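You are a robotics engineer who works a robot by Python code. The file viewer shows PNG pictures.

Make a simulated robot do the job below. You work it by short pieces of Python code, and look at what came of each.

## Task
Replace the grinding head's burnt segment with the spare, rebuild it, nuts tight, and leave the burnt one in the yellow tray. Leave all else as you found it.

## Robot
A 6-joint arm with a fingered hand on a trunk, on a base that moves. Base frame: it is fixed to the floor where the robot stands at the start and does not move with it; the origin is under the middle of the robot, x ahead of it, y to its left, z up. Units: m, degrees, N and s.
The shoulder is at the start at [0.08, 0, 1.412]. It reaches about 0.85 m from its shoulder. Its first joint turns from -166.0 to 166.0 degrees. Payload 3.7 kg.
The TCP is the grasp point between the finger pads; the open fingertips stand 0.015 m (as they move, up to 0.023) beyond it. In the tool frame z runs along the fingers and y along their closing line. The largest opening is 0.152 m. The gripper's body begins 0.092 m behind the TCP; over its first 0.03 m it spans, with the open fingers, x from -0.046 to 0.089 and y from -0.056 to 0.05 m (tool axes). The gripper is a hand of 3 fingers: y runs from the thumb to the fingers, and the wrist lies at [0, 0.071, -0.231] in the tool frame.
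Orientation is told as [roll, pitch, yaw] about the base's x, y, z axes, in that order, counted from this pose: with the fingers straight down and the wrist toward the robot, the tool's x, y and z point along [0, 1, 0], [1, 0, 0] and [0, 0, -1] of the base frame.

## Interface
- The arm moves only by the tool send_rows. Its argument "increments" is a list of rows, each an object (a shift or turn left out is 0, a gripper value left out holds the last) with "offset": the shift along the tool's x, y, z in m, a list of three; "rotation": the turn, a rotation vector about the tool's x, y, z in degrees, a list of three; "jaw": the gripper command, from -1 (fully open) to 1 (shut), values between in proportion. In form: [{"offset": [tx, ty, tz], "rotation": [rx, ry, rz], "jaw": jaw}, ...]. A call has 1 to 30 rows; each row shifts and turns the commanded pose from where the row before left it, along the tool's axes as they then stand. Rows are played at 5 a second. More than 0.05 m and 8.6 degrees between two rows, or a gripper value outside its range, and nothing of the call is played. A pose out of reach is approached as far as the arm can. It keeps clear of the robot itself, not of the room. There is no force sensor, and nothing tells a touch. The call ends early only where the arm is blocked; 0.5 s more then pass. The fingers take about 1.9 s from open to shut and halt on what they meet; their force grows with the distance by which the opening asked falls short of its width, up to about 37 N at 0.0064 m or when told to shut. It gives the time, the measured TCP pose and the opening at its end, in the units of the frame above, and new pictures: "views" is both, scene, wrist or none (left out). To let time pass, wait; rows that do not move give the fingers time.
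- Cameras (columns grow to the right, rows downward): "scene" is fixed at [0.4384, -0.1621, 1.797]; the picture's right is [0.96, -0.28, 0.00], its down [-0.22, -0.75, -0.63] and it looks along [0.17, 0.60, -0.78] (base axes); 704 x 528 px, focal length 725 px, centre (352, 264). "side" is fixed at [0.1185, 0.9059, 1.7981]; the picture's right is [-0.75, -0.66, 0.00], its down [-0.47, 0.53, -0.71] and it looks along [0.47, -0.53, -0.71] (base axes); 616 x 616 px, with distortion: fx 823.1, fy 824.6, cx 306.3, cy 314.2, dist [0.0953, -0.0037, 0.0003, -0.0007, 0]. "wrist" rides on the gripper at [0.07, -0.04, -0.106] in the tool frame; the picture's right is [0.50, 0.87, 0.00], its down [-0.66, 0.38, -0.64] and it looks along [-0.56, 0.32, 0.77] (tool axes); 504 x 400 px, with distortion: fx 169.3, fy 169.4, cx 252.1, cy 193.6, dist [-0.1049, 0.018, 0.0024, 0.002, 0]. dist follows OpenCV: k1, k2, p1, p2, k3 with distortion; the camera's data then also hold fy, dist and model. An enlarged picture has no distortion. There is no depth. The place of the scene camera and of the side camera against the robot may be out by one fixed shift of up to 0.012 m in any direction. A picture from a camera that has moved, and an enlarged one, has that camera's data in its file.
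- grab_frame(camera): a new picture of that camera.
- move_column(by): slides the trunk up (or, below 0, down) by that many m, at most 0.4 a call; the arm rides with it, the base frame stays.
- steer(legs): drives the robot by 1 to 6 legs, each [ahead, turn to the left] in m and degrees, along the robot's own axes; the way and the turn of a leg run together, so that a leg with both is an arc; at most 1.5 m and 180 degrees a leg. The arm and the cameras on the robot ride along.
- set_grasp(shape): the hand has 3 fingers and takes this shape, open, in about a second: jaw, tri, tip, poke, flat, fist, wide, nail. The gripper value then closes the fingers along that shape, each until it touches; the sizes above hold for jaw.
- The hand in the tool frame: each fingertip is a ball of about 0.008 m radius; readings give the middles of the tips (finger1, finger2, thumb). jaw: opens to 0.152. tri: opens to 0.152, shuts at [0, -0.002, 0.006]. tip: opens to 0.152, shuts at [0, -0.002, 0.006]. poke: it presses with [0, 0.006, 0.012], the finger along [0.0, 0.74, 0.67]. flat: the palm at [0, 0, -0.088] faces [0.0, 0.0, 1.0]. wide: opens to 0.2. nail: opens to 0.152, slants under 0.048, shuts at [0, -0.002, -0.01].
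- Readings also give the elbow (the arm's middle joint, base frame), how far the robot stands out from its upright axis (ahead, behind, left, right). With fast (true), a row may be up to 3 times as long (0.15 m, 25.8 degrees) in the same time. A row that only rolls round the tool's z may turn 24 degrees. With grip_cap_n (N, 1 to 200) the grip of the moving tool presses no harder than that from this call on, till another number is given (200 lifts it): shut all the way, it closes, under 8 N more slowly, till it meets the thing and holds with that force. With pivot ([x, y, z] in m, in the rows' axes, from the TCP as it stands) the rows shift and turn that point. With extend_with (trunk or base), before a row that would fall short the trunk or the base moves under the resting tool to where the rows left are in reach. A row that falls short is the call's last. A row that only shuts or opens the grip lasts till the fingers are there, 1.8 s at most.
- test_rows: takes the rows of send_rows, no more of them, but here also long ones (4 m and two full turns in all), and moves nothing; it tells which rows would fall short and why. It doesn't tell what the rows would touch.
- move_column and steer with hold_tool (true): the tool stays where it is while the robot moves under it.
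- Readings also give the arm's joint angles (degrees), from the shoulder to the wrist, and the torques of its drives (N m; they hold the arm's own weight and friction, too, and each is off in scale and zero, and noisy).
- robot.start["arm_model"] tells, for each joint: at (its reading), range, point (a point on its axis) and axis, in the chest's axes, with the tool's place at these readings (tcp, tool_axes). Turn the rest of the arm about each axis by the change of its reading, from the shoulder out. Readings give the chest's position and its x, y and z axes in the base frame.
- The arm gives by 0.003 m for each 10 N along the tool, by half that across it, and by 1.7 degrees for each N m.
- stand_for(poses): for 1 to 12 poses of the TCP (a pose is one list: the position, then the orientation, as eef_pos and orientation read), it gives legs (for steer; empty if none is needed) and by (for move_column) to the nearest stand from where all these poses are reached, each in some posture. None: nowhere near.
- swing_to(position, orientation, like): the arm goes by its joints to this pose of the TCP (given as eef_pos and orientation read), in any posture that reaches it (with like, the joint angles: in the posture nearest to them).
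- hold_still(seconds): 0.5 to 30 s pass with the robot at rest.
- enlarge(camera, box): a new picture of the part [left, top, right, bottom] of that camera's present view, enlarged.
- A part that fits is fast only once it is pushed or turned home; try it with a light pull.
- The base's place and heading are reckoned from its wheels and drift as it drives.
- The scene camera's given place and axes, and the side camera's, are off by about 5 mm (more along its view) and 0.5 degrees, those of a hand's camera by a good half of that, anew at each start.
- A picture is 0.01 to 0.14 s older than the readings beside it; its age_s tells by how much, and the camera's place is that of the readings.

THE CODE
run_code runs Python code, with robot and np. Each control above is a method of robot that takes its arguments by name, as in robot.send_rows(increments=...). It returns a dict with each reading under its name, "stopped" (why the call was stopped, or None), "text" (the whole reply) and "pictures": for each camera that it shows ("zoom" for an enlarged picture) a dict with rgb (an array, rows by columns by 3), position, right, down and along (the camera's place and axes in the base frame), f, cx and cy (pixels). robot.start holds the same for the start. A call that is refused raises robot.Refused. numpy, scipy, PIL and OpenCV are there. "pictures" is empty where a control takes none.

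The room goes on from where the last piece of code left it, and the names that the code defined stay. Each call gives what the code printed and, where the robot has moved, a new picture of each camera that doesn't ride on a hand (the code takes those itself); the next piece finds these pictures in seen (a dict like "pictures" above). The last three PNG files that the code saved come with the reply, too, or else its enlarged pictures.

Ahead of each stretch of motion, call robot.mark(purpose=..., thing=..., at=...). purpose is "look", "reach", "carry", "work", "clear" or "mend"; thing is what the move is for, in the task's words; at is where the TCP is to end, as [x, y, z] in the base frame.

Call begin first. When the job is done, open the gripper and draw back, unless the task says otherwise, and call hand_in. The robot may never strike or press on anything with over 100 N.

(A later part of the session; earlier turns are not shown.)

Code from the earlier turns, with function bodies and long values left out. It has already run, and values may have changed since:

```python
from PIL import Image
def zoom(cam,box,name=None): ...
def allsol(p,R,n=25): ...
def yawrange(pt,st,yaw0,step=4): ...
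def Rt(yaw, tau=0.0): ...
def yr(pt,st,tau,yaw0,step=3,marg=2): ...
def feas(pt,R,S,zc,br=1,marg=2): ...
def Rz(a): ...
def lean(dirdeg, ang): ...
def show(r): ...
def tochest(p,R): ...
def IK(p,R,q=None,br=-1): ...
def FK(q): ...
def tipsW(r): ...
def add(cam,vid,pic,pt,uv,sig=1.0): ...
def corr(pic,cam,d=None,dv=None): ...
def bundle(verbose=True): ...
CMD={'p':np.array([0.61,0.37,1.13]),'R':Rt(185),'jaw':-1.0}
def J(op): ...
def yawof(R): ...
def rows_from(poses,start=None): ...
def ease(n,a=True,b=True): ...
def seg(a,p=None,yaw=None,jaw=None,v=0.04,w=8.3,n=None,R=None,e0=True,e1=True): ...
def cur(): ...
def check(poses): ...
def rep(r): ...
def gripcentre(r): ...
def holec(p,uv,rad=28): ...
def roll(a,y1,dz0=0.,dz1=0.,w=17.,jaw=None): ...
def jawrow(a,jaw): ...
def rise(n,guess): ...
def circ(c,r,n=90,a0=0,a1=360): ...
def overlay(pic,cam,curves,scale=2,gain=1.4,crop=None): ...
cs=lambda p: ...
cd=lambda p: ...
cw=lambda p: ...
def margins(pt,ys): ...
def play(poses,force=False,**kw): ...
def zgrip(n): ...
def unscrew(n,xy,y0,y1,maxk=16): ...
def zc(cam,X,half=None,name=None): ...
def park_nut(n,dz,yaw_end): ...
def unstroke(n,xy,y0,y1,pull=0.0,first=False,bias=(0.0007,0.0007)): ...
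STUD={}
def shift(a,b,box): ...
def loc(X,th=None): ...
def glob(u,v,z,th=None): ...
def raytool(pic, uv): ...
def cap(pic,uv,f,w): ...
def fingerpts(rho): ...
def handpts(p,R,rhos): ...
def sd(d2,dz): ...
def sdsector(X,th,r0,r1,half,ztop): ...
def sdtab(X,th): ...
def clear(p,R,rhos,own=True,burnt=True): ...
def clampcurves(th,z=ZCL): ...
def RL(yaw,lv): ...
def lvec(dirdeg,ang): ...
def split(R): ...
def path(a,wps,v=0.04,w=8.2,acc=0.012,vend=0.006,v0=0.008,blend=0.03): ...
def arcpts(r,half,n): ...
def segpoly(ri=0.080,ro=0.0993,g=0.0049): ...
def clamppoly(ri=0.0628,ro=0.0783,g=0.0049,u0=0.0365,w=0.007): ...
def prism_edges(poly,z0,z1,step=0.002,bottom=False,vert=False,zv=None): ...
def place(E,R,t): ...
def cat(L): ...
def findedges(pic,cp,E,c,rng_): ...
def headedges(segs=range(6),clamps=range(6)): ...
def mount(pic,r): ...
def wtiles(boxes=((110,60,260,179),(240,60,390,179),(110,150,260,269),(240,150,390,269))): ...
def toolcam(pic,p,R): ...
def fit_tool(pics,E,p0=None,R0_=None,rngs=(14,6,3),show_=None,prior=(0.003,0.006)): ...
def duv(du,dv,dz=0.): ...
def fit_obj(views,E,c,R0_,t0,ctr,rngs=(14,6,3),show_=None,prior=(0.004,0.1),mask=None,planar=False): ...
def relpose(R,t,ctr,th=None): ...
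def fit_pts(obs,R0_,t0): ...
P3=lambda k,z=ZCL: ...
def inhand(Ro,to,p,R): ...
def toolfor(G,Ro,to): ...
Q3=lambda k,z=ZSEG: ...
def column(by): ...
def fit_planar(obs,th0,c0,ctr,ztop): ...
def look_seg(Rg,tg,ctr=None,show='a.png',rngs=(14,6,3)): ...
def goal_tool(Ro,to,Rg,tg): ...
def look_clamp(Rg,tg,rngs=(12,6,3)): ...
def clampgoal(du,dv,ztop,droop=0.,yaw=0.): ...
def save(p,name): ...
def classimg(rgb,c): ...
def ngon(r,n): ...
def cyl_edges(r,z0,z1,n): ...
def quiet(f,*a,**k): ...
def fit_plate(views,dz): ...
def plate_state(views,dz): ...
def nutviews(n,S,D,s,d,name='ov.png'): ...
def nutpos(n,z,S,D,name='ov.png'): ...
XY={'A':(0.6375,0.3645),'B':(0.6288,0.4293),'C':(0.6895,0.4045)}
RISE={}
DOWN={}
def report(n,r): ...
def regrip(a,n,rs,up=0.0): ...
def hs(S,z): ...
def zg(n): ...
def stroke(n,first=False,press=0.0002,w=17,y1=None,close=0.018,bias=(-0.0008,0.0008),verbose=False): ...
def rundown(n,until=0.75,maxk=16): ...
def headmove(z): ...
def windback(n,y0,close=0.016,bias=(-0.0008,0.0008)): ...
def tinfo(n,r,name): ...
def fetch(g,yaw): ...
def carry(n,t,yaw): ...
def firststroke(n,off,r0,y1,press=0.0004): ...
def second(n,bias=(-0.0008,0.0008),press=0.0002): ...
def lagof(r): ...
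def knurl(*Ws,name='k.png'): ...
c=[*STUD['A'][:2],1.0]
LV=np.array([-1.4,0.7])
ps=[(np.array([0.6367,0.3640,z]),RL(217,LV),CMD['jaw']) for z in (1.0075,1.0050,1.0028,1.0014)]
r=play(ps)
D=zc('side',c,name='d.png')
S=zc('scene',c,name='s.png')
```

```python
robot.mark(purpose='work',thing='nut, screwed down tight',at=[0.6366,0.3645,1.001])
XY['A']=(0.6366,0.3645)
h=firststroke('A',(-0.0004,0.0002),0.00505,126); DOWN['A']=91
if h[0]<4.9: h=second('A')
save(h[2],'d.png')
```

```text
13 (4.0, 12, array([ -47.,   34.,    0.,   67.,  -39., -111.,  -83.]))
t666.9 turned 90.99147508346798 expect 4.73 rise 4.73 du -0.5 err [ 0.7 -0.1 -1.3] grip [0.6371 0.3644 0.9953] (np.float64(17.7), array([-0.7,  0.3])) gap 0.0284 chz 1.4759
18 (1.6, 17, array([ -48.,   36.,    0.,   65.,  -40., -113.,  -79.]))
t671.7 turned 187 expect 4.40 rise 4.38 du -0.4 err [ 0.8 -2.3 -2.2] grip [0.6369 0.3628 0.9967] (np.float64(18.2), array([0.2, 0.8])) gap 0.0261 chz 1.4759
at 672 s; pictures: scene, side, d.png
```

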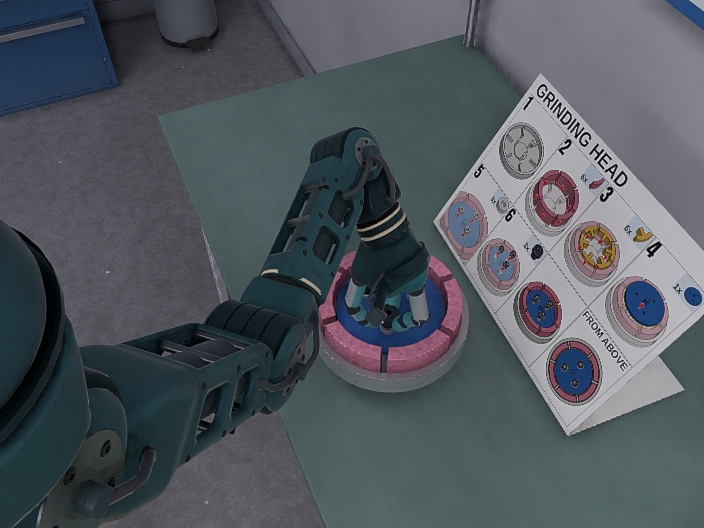

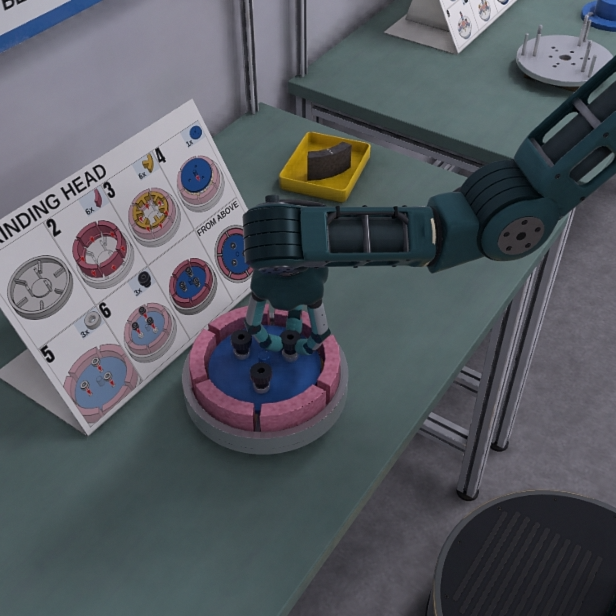

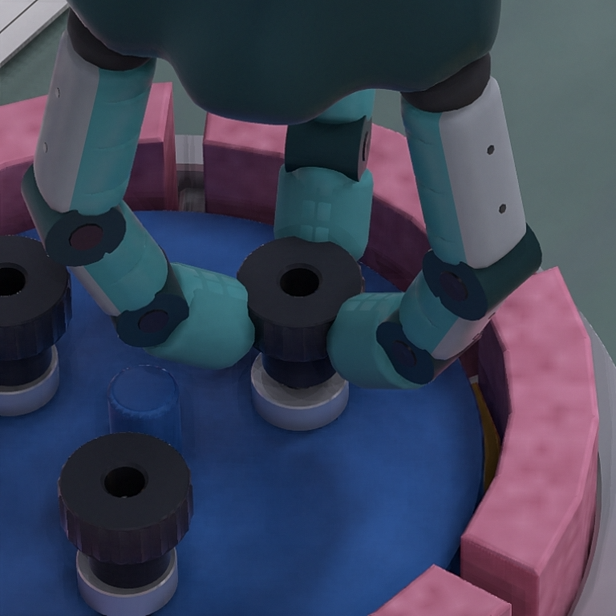

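```python
def zg(n): return max(1.0016,0.9990+RISE[n])
h=rundown('A',until=0.33)
print(headmove(zoom('side',[213,310,316,413]))); save(h[2],'d.png')
```

```text
t677.2 turned 283 expect 4.07 rise 4.02 du -0.2 err [ 2.1  0.4 -1.5] grip [0.6371 0.3649 0.9977] (np.float64(18.3), array([1.4, 0.8])) gap 0.0281 chz 1.4758
    rot err [0.2 0.  0.1] tq [-0.39, 16.06, 0.49, 3.2, -0.1, -0.42, -0.01] tips 
t682.6 turned 379 expect 3.73 rise 3.72 du -0.3 err [ 3.9 -0.7 -2.7] grip [0.6385 0.3645 0.9963] (np.float64(17.9), array([1.4, 1.6])) gap 0.028 chz 1.4758
    rot err [-0.2 -0.1 -0. ] tq [-0.52, 16.85, 0.87, 4.65, -0.27, -0.89, -0.11] tips 
t688.1 turned 475 expect 3.40 rise 3.38 du -0.0 err [ 3.7 -0.7 -1.6] grip [0.6383 0.3649 0.9959] (np.float64(17.9), array([1.2, 2. ])) gap 0.0246 chz 1.4758
    rot err [-0.1 -0.3 -0.1] tq [-0.52, 16.94, 0.1, 4.2, -0.23, -0.54, 0.05] tips 
t693.6 turned 571 expect 3.07 rise 3.02 du -0.1 err [ 4.7 -1.3 -0.4] grip [0.6392 0.364  0.9969] (np.float64(17.8), array([1.4, 1.8])) gap 0.0252 chz 1.4758
    rot err [-0.1 -0.2 -0.3] tq [-0.92, 16.74, 0.17, 4.45, -0.02, -0.2, 0.0] tips 
t699.3 turned 667 expect 2.73 rise 2.77 du -0.2 err [ 4.8 -1.6  0.2] grip [0.6389 0.3642 0.9967] (np.float64(17.4), array([1.5, 2.4])) gap 0.0239 chz 1.4758
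    rot err [ 0.1 -0.1 -0.2] tq [-0.93, 16.12, 0.33, 4.23, -0.19, -0.26, 0.1] tips 
t704.8 turned 763 expect 2.40 rise 2.42 du -0.1 err [ 2.5 -1.8 -2.1] grip [0.6371 0.3632 0.9949] (np.float64(17.9), array([1.5, 1.5])) gap 0.0263 chz 1.4757
    rot err [-0.1 -0.1 -0.3] tq [-1.72, 17.23, 0.44, 4.86, 0.1, -0.96, -0.11] tips 
t710.3 turned 859 expect 2.07 rise 2.11 du -0.2 err [ 2.   1.3 -2.4] grip [0.6378 0.3656 0.9947] (np.float64(17.9), array([0.8, 0.2])) gap 0.0291 chz 1.4768
    rot err [ 0.1 -0.1 -0.2] tq [0.45, 18.0, 0.7, 4.73, -1.34, -0.16, 0.2] tips 
t715.6 turned 955 expect 1.73 rise 1.79 du -0.1 err [ 1.6  1.5 -1.1] grip [0.6375 0.3655 0.9958] (np.float64(18.1), array([ 0.8, -0.1])) gap 0.0296 chz 1.4769
    rot err [-0.1  0.1  0.3] tq [0.88, 16.87, 0.27, 4.42, -1.14, 0.17, 0.3] tips 
t721.1 turned 1051 expect 1.40 rise 1.4 du -0.0 err [ 2.3 -2.2 -0.8] grip [0.6378 0.3642 0.9962] (np.float64(17.9), array([-0.1,  2.2])) gap 0.0282 chz 1.477
    rot err [-0.1  0.1  0.2] tq [-1.18, 19.54, 0.67, 5.66, -0.31, 0.87, 0.35] tips 
t726.6 turned 1147 expect 1.07 rise 1.08 du -0.2 err [ 1.8 -2.  -0.3] grip [0.6385 0.3643 0.9969] (np.float64(17.3), array([-1. ,  1.5])) gap 0.0271 chz 1.477
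    rot err [-0.  -0.1 -0.1] tq [-0.22, 18.28, 0.66, 4.56, -0.38, 0.93, 0.38] tips 
t732.2 turned 1243 expect 0.73 rise 0.77 du -0.0 err [ 3.1 -1.8 -1.4] grip [0.6395 0.3629 0.9957] (np.float64(17.6), array([0.1, 0.3])) gap 0.0278 chz 1.4776
    rot err [-0.3 -0.2 -0.1] tq [-0.65, 16.68, 0.41, 4.7, -0.21, 0.86, 0.31] tips 
t737.6 turned 1339 expect 0.40 rise 0.4 du -0.0 err [ 4.2 -0.8 -2.6] grip [0.6385 0.3638 0.9953] (np.float64(17.0), array([1.9, 1.3])) gap 0.0283 chz 1.4764
    rot err [-0.2  0.1 -0.1] tq [-0.79, 15.01, 0.7, 4.1, -0.04, -0.49, 0.05] tips 
t743.3 turned 1435 expect 0.07 rise 0.11 du 0.0 err [ 4.1 -1.1 -2.7] grip [0.6388 0.3643 0.9948] (np.float64(17.4), array([1.2, 1.8])) gap 0.0279 chz 1.4764
    rot err [-0.2 -0.2 -0.4] tq [-0.67, 16.94, -0.04, 4.52, -0.01, -0.31, 0.11] tips 
('head', array([-0.06,  0.13]), array([0.05, 0.13]))
at 743 s; pictures: scene, side, d.png
```

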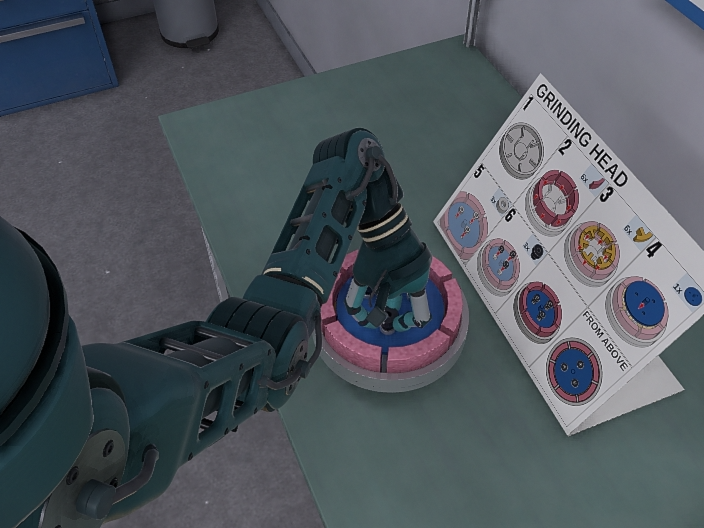

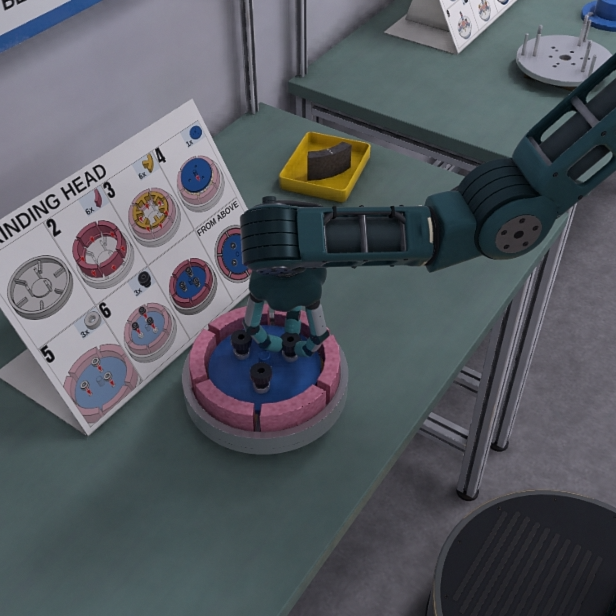

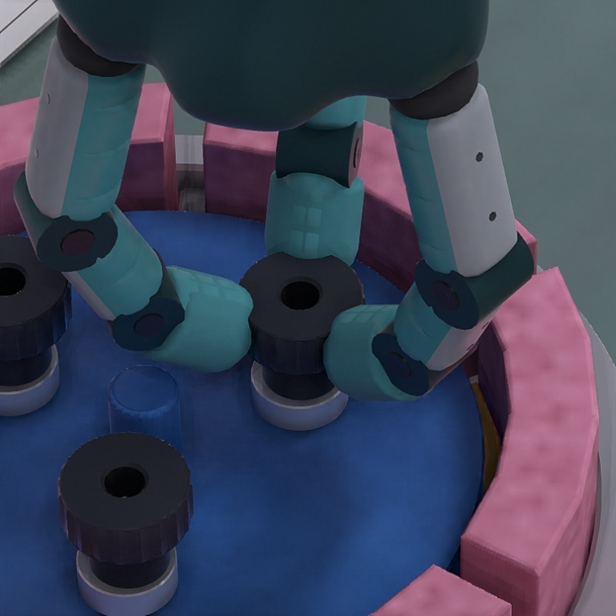

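```python
h=stroke('A',verbose=True,w=12,close=0.016)
ps=windback('A',200); ps=[(p-[0,0,0.001*(i>=len(ps)-2)],R,j) for i,(p,R,j) in enumerate(ps)]
r=play(ps,quiet=True); W0,Z0=tinfo('A',r,None); Ws=[W0]
p=np.array([*XY['A'],CMD['p'][2]])
for y in (175,164,153):
    r=play(seg(cur(),p,y,w=7),quiet=True); Wn,Zn=tinfo('A',r,None); Ws.append(Wn)
    if lagof(r)>=1.1: break
save(Wn,'w.png'); knurl(*Ws)
```

```text
t749.0 turned 1531 expect 0.00 rise -0.17 du -0.0 err [ 4.3 -0.9 -2.7] grip [0.6383 0.3641 0.9954] (np.float64(16.1), array([2. , 1.8])) gap 0.0267 chz 1.4764
    rot err [-0.2 -0.1 -0.1] tq [-0.88, 16.06, 0.72, 4.08, -0.04, -0.6, 0.0] tips [[0.0162, 0.0093, 0.0033], [-0.0131, 0.0073, 0.0031], [0.0012, -0.0143, 0.0031]]
t753.3 yaw 200 rise (np.float64(0.16), np.float64(-1.2)) rot err [-0.1  0.3 -0. ] err [ 2.6 -0.1 -2.2] tq [-1.2, 15.31, 0.48, 6.33, -0.11, 1.41, 0.21] gap 0.0282
   tips [[0.0166, 0.0102, 0.005], [-0.0148, 0.0095, 0.0038], [-0.0003, -0.0178, 0.0046]] ('head', array([-0.18,  0.15]), array([0.18, 0.21]))
t754.7 yaw 175 rise (np.float64(-0.25), np.float64(0.5)) rot err [-0.2  0.   0.6] err [ 3.1 -0.9 -2.3] tq [-0.9, 17.73, 0.29, 6.32, -0.57, 1.59, 0.47] gap 0.0282
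   tips [[0.0157, 0.0094, 0.0041], [-0.0163, 0.0087, 0.0037], [0.0003, -0.0176, 0.0026]] ('head', array([-0.03,  0.15]), array([0.06, 0.1 ]))
t755.3 yaw 164 rise (np.float64(-0.23), np.float64(0.3)) rot err [0.1 0.2 1.1] err [ 2.8 -1.4 -2.3] tq [-0.86, 18.99, 0.29, 6.42, -0.38, 1.44, 0.72] gap 0.0281
   tips [[0.0157, 0.0094, 0.0041], [-0.0163, 0.0087, 0.0037], [0.0003, -0.0176, 0.0026]] ('head', array([-0.03,  0.14]), array([0.04, 0.08]))
t756.2 yaw 153 rise (np.float64(-0.26), np.float64(0.3)) rot err [-0.1  0.   0.9] err [ 2.5 -1.2 -3.4] tq [-0.32, 19.95, 0.73, 6.2, -0.45, 1.63, 0.87] gap 0.0279
   tips [[0.0147, 0.0092, 0.0035], [-0.0163, 0.0087, 0.0037], [0.0003, -0.0176, 0.0026]] ('head', array([-0.02,  0.14]), array([0.01, 0.04]))
at 756 s; pictures: scene, side, w.png, k.png
```

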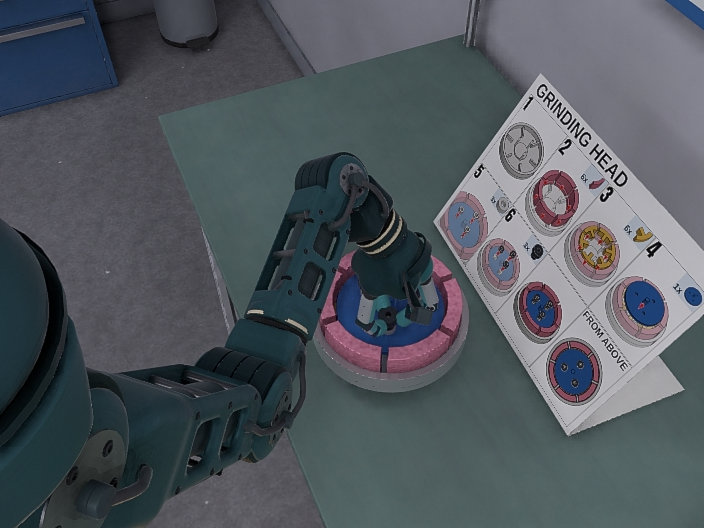

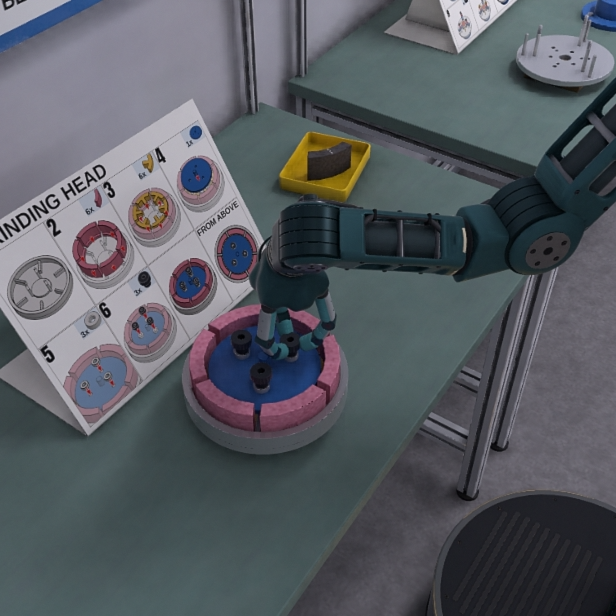

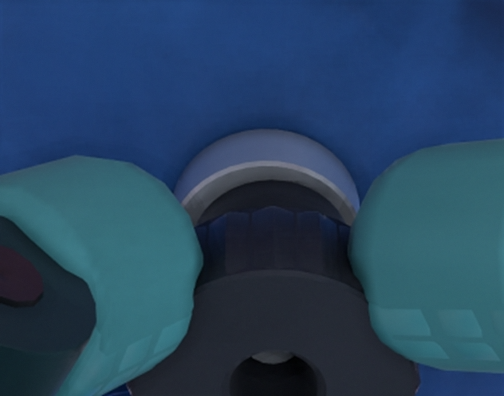

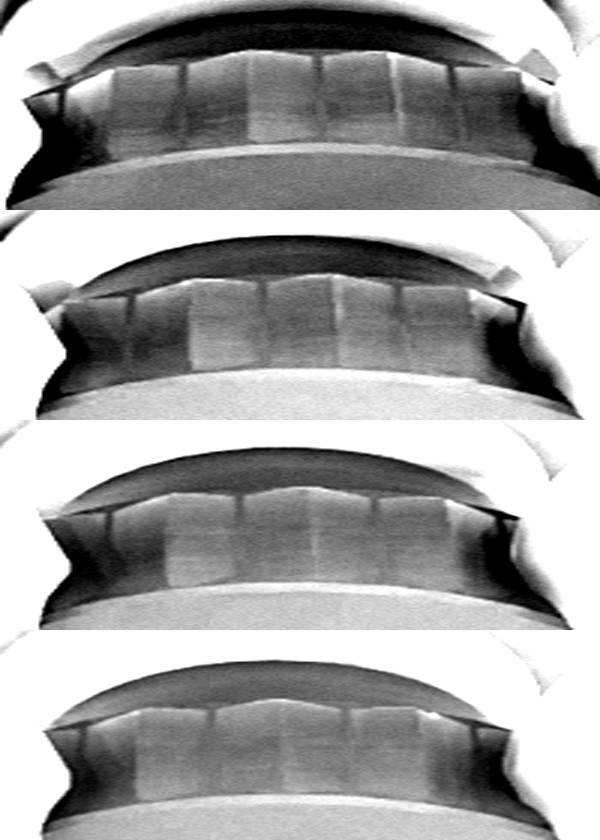

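```python
Ws=[Wn]
r=play(seg(cur(),p,143,w=5),quiet=True); Wn,Zn=tinfo('A',r,'w.png'); Ws.append(Wn); knurl(*Ws)
```

```text
t757.0 yaw 143 rise (np.float64(-0.28), np.float64(0.2)) rot err [-0.1  0.2  1. ] err [ 1.6 -0.5 -3.1] tq [-0.43, 20.23, 0.29, 6.44, -0.91, 1.75, 0.88] gap 0.0282
   tips [[0.016, 0.0099, 0.0039], [-0.0163, 0.0087, 0.0037], [0.0004, -0.0178, 0.0045]] ('head', array([-0.02,  0.14]), array([0.02, 0.03]))
at 757 s; pictures: scene, side, w.png, k.png
```

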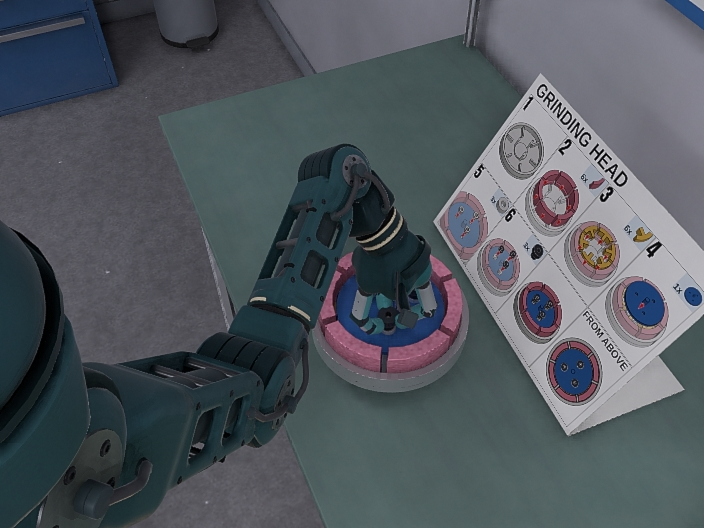

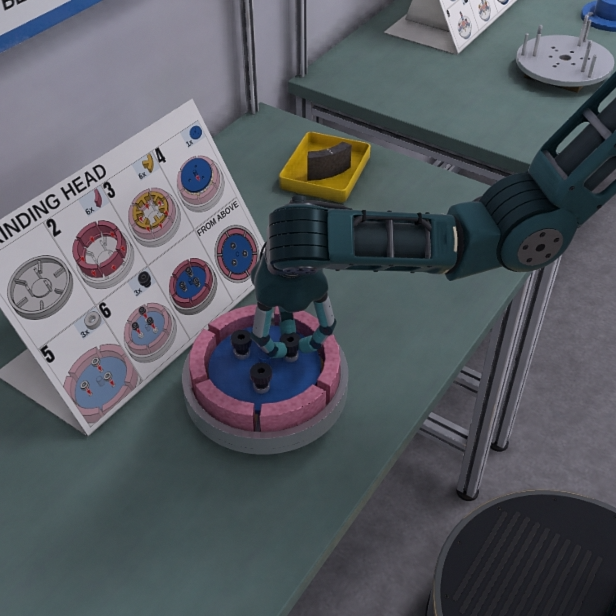

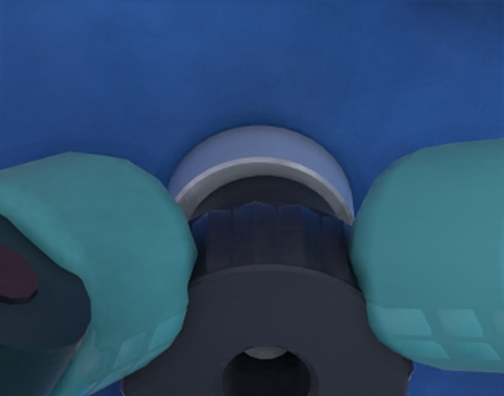

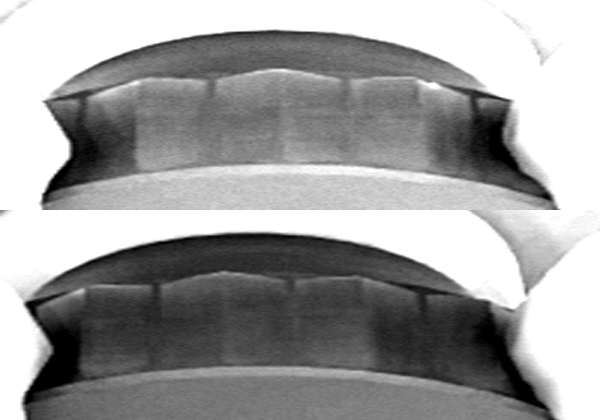

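```python
p0=CMD['p'].copy(); e=np.array([0.575,0.17,1.08])
robot.mark(purpose='clear',thing='rebuilt grinding head',at=[float(x) for x in e])
ps=[(p0+[0,0,0.001],CMD['R'],J(0.043))]; ps+=[(p0+[0,0,0.003],CMD['R'],J(0.043))]
ps+=seg(ps[-1],p0+[0,0,0.018],v=0.008,e1=False)
ps+=path(ps[-1],[([p0[0],p0[1],1.045],150,J(0.05)),([0.615,0.29,1.07],160,J(0.10)),(e,162,-1.0)],v0=0.012,blend=[0.015,0.04],vend=0.006)
print(len(ps),check(ps))
r=play(ps)
SF=zoom('scene',[330,255,450,345],'sf.png'); DF=zoom('side',[213,310,316,413],'df.png')
print([rise(n,0.)[:2] for n in 'ABC'],headmove(DF))
```

```text
15 (4.2, 12, array([ -36.,    6.,    0.,  131.,  -37., -111., -140.]))
t761.8 cmd [0.575 0.17  1.08 ] yaw 162.0 | err mm [ 2.3  1.7 -0.4] deg [-0.1 -0.2 -0.2] gap 0.1518 tipr [84.2 84.5 84.7] tipz [6.2 5.8 5.8] chz 1.4755
    q [-34.3, 3.5, 0.0, 134.6, -36.4, -110.4, -142.2] tq [-0.22, 5.9, 0.55, 3.56, -0.28, 0.72, 0.11]
[(np.float64(-0.15), np.float64(0.1)), (np.float64(-0.08), np.float64(0.2)), (np.float64(-0.1), np.float64(0.2))] ('head', array([-0.1 ,  0.05]), array([0.05, 0.05]))
at 762 s; pictures: scene, side, sf.png, df.png
```

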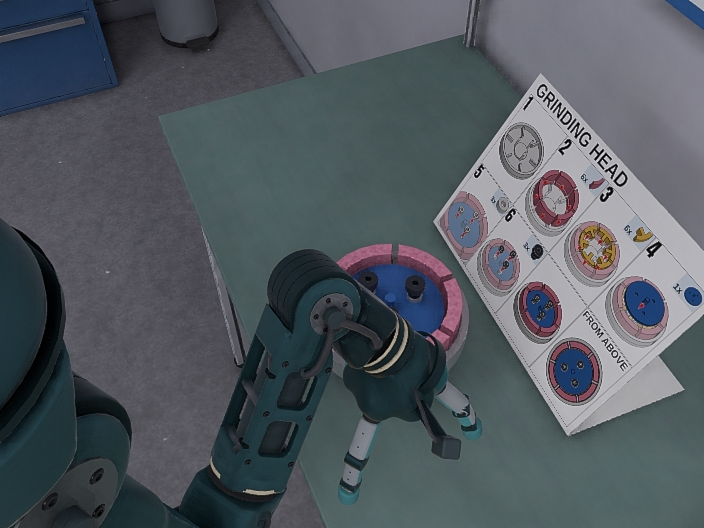

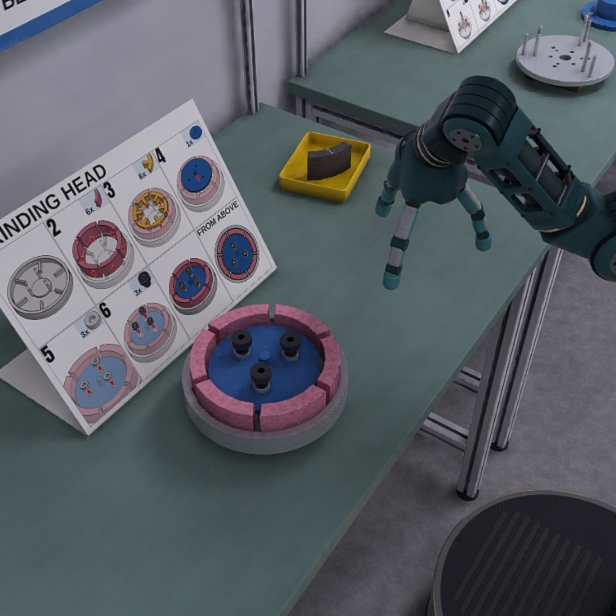

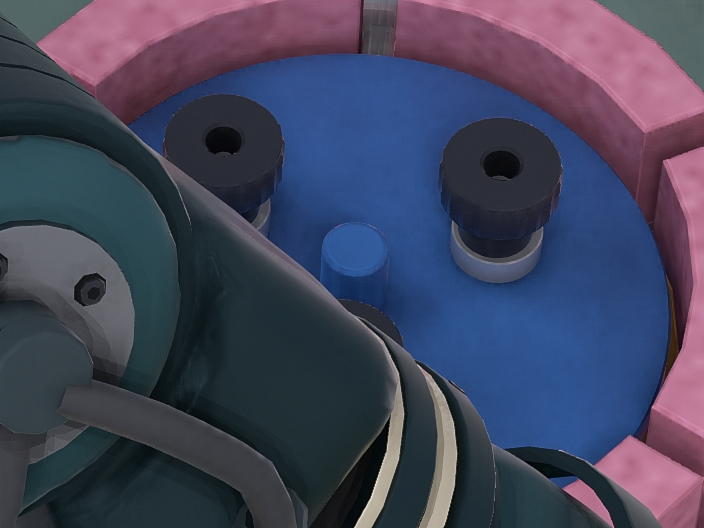

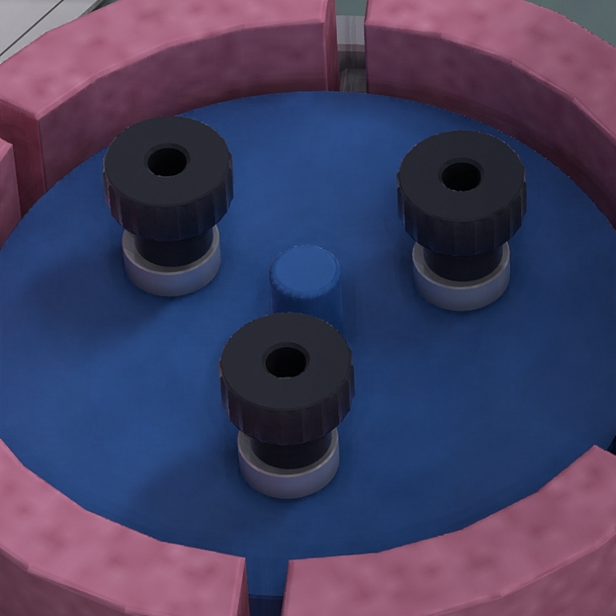

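```python
F=robot.grab_frame(camera='side')['pictures']['side']
Image.fromarray(np.hstack([robot.start['pictures']['side']['rgb'],F['rgb']])).save('cmp.png')
a=zoom('side',[170,290,360,470],'head.png'); b=zoom('side',[270,115,380,215],'tray.png')
```

```text
at 762 s; pictures: cmp.png, head.png, tray.png
```

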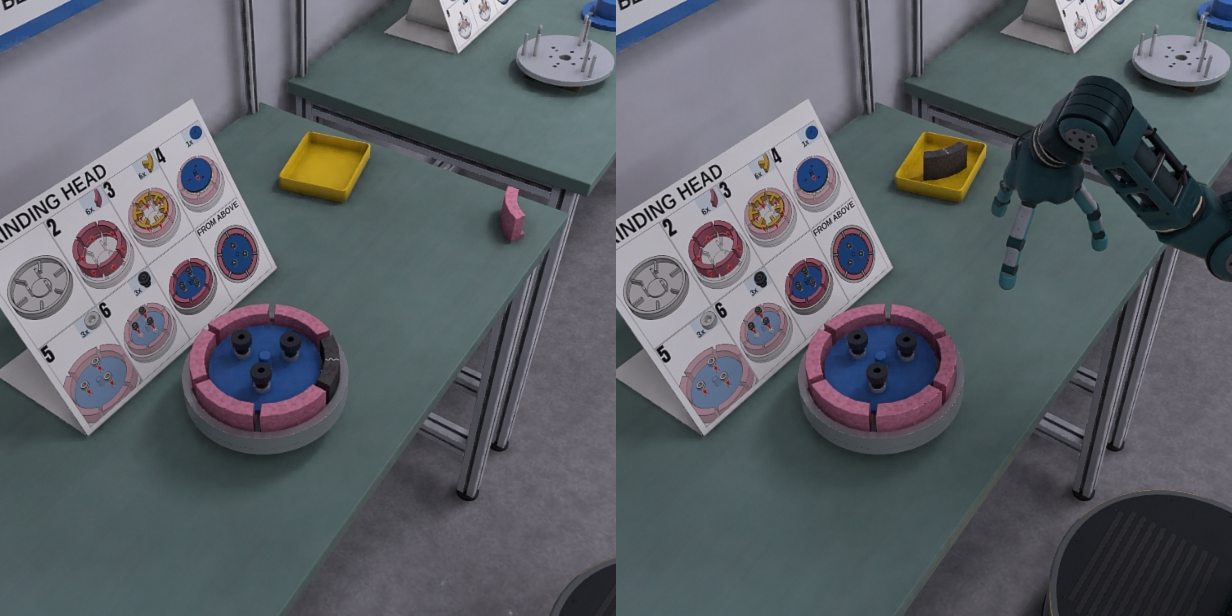

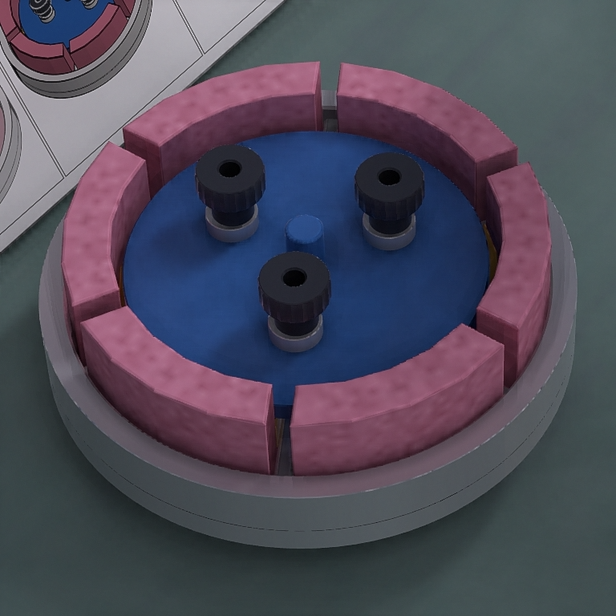

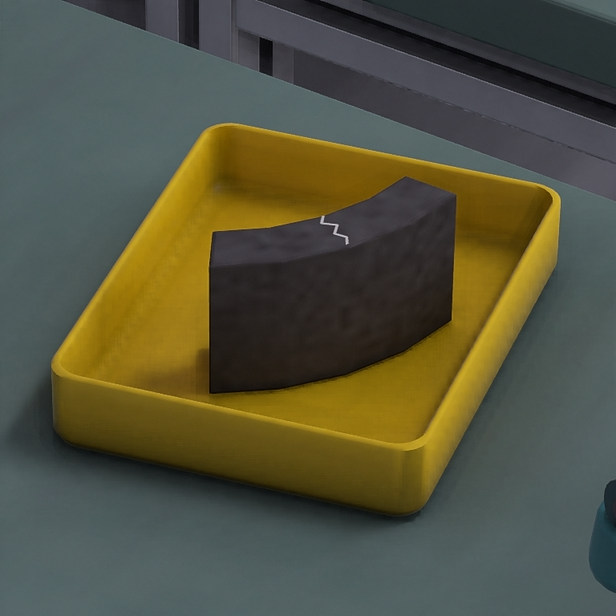

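Request:
hand_in()

```text
Handed in.
```

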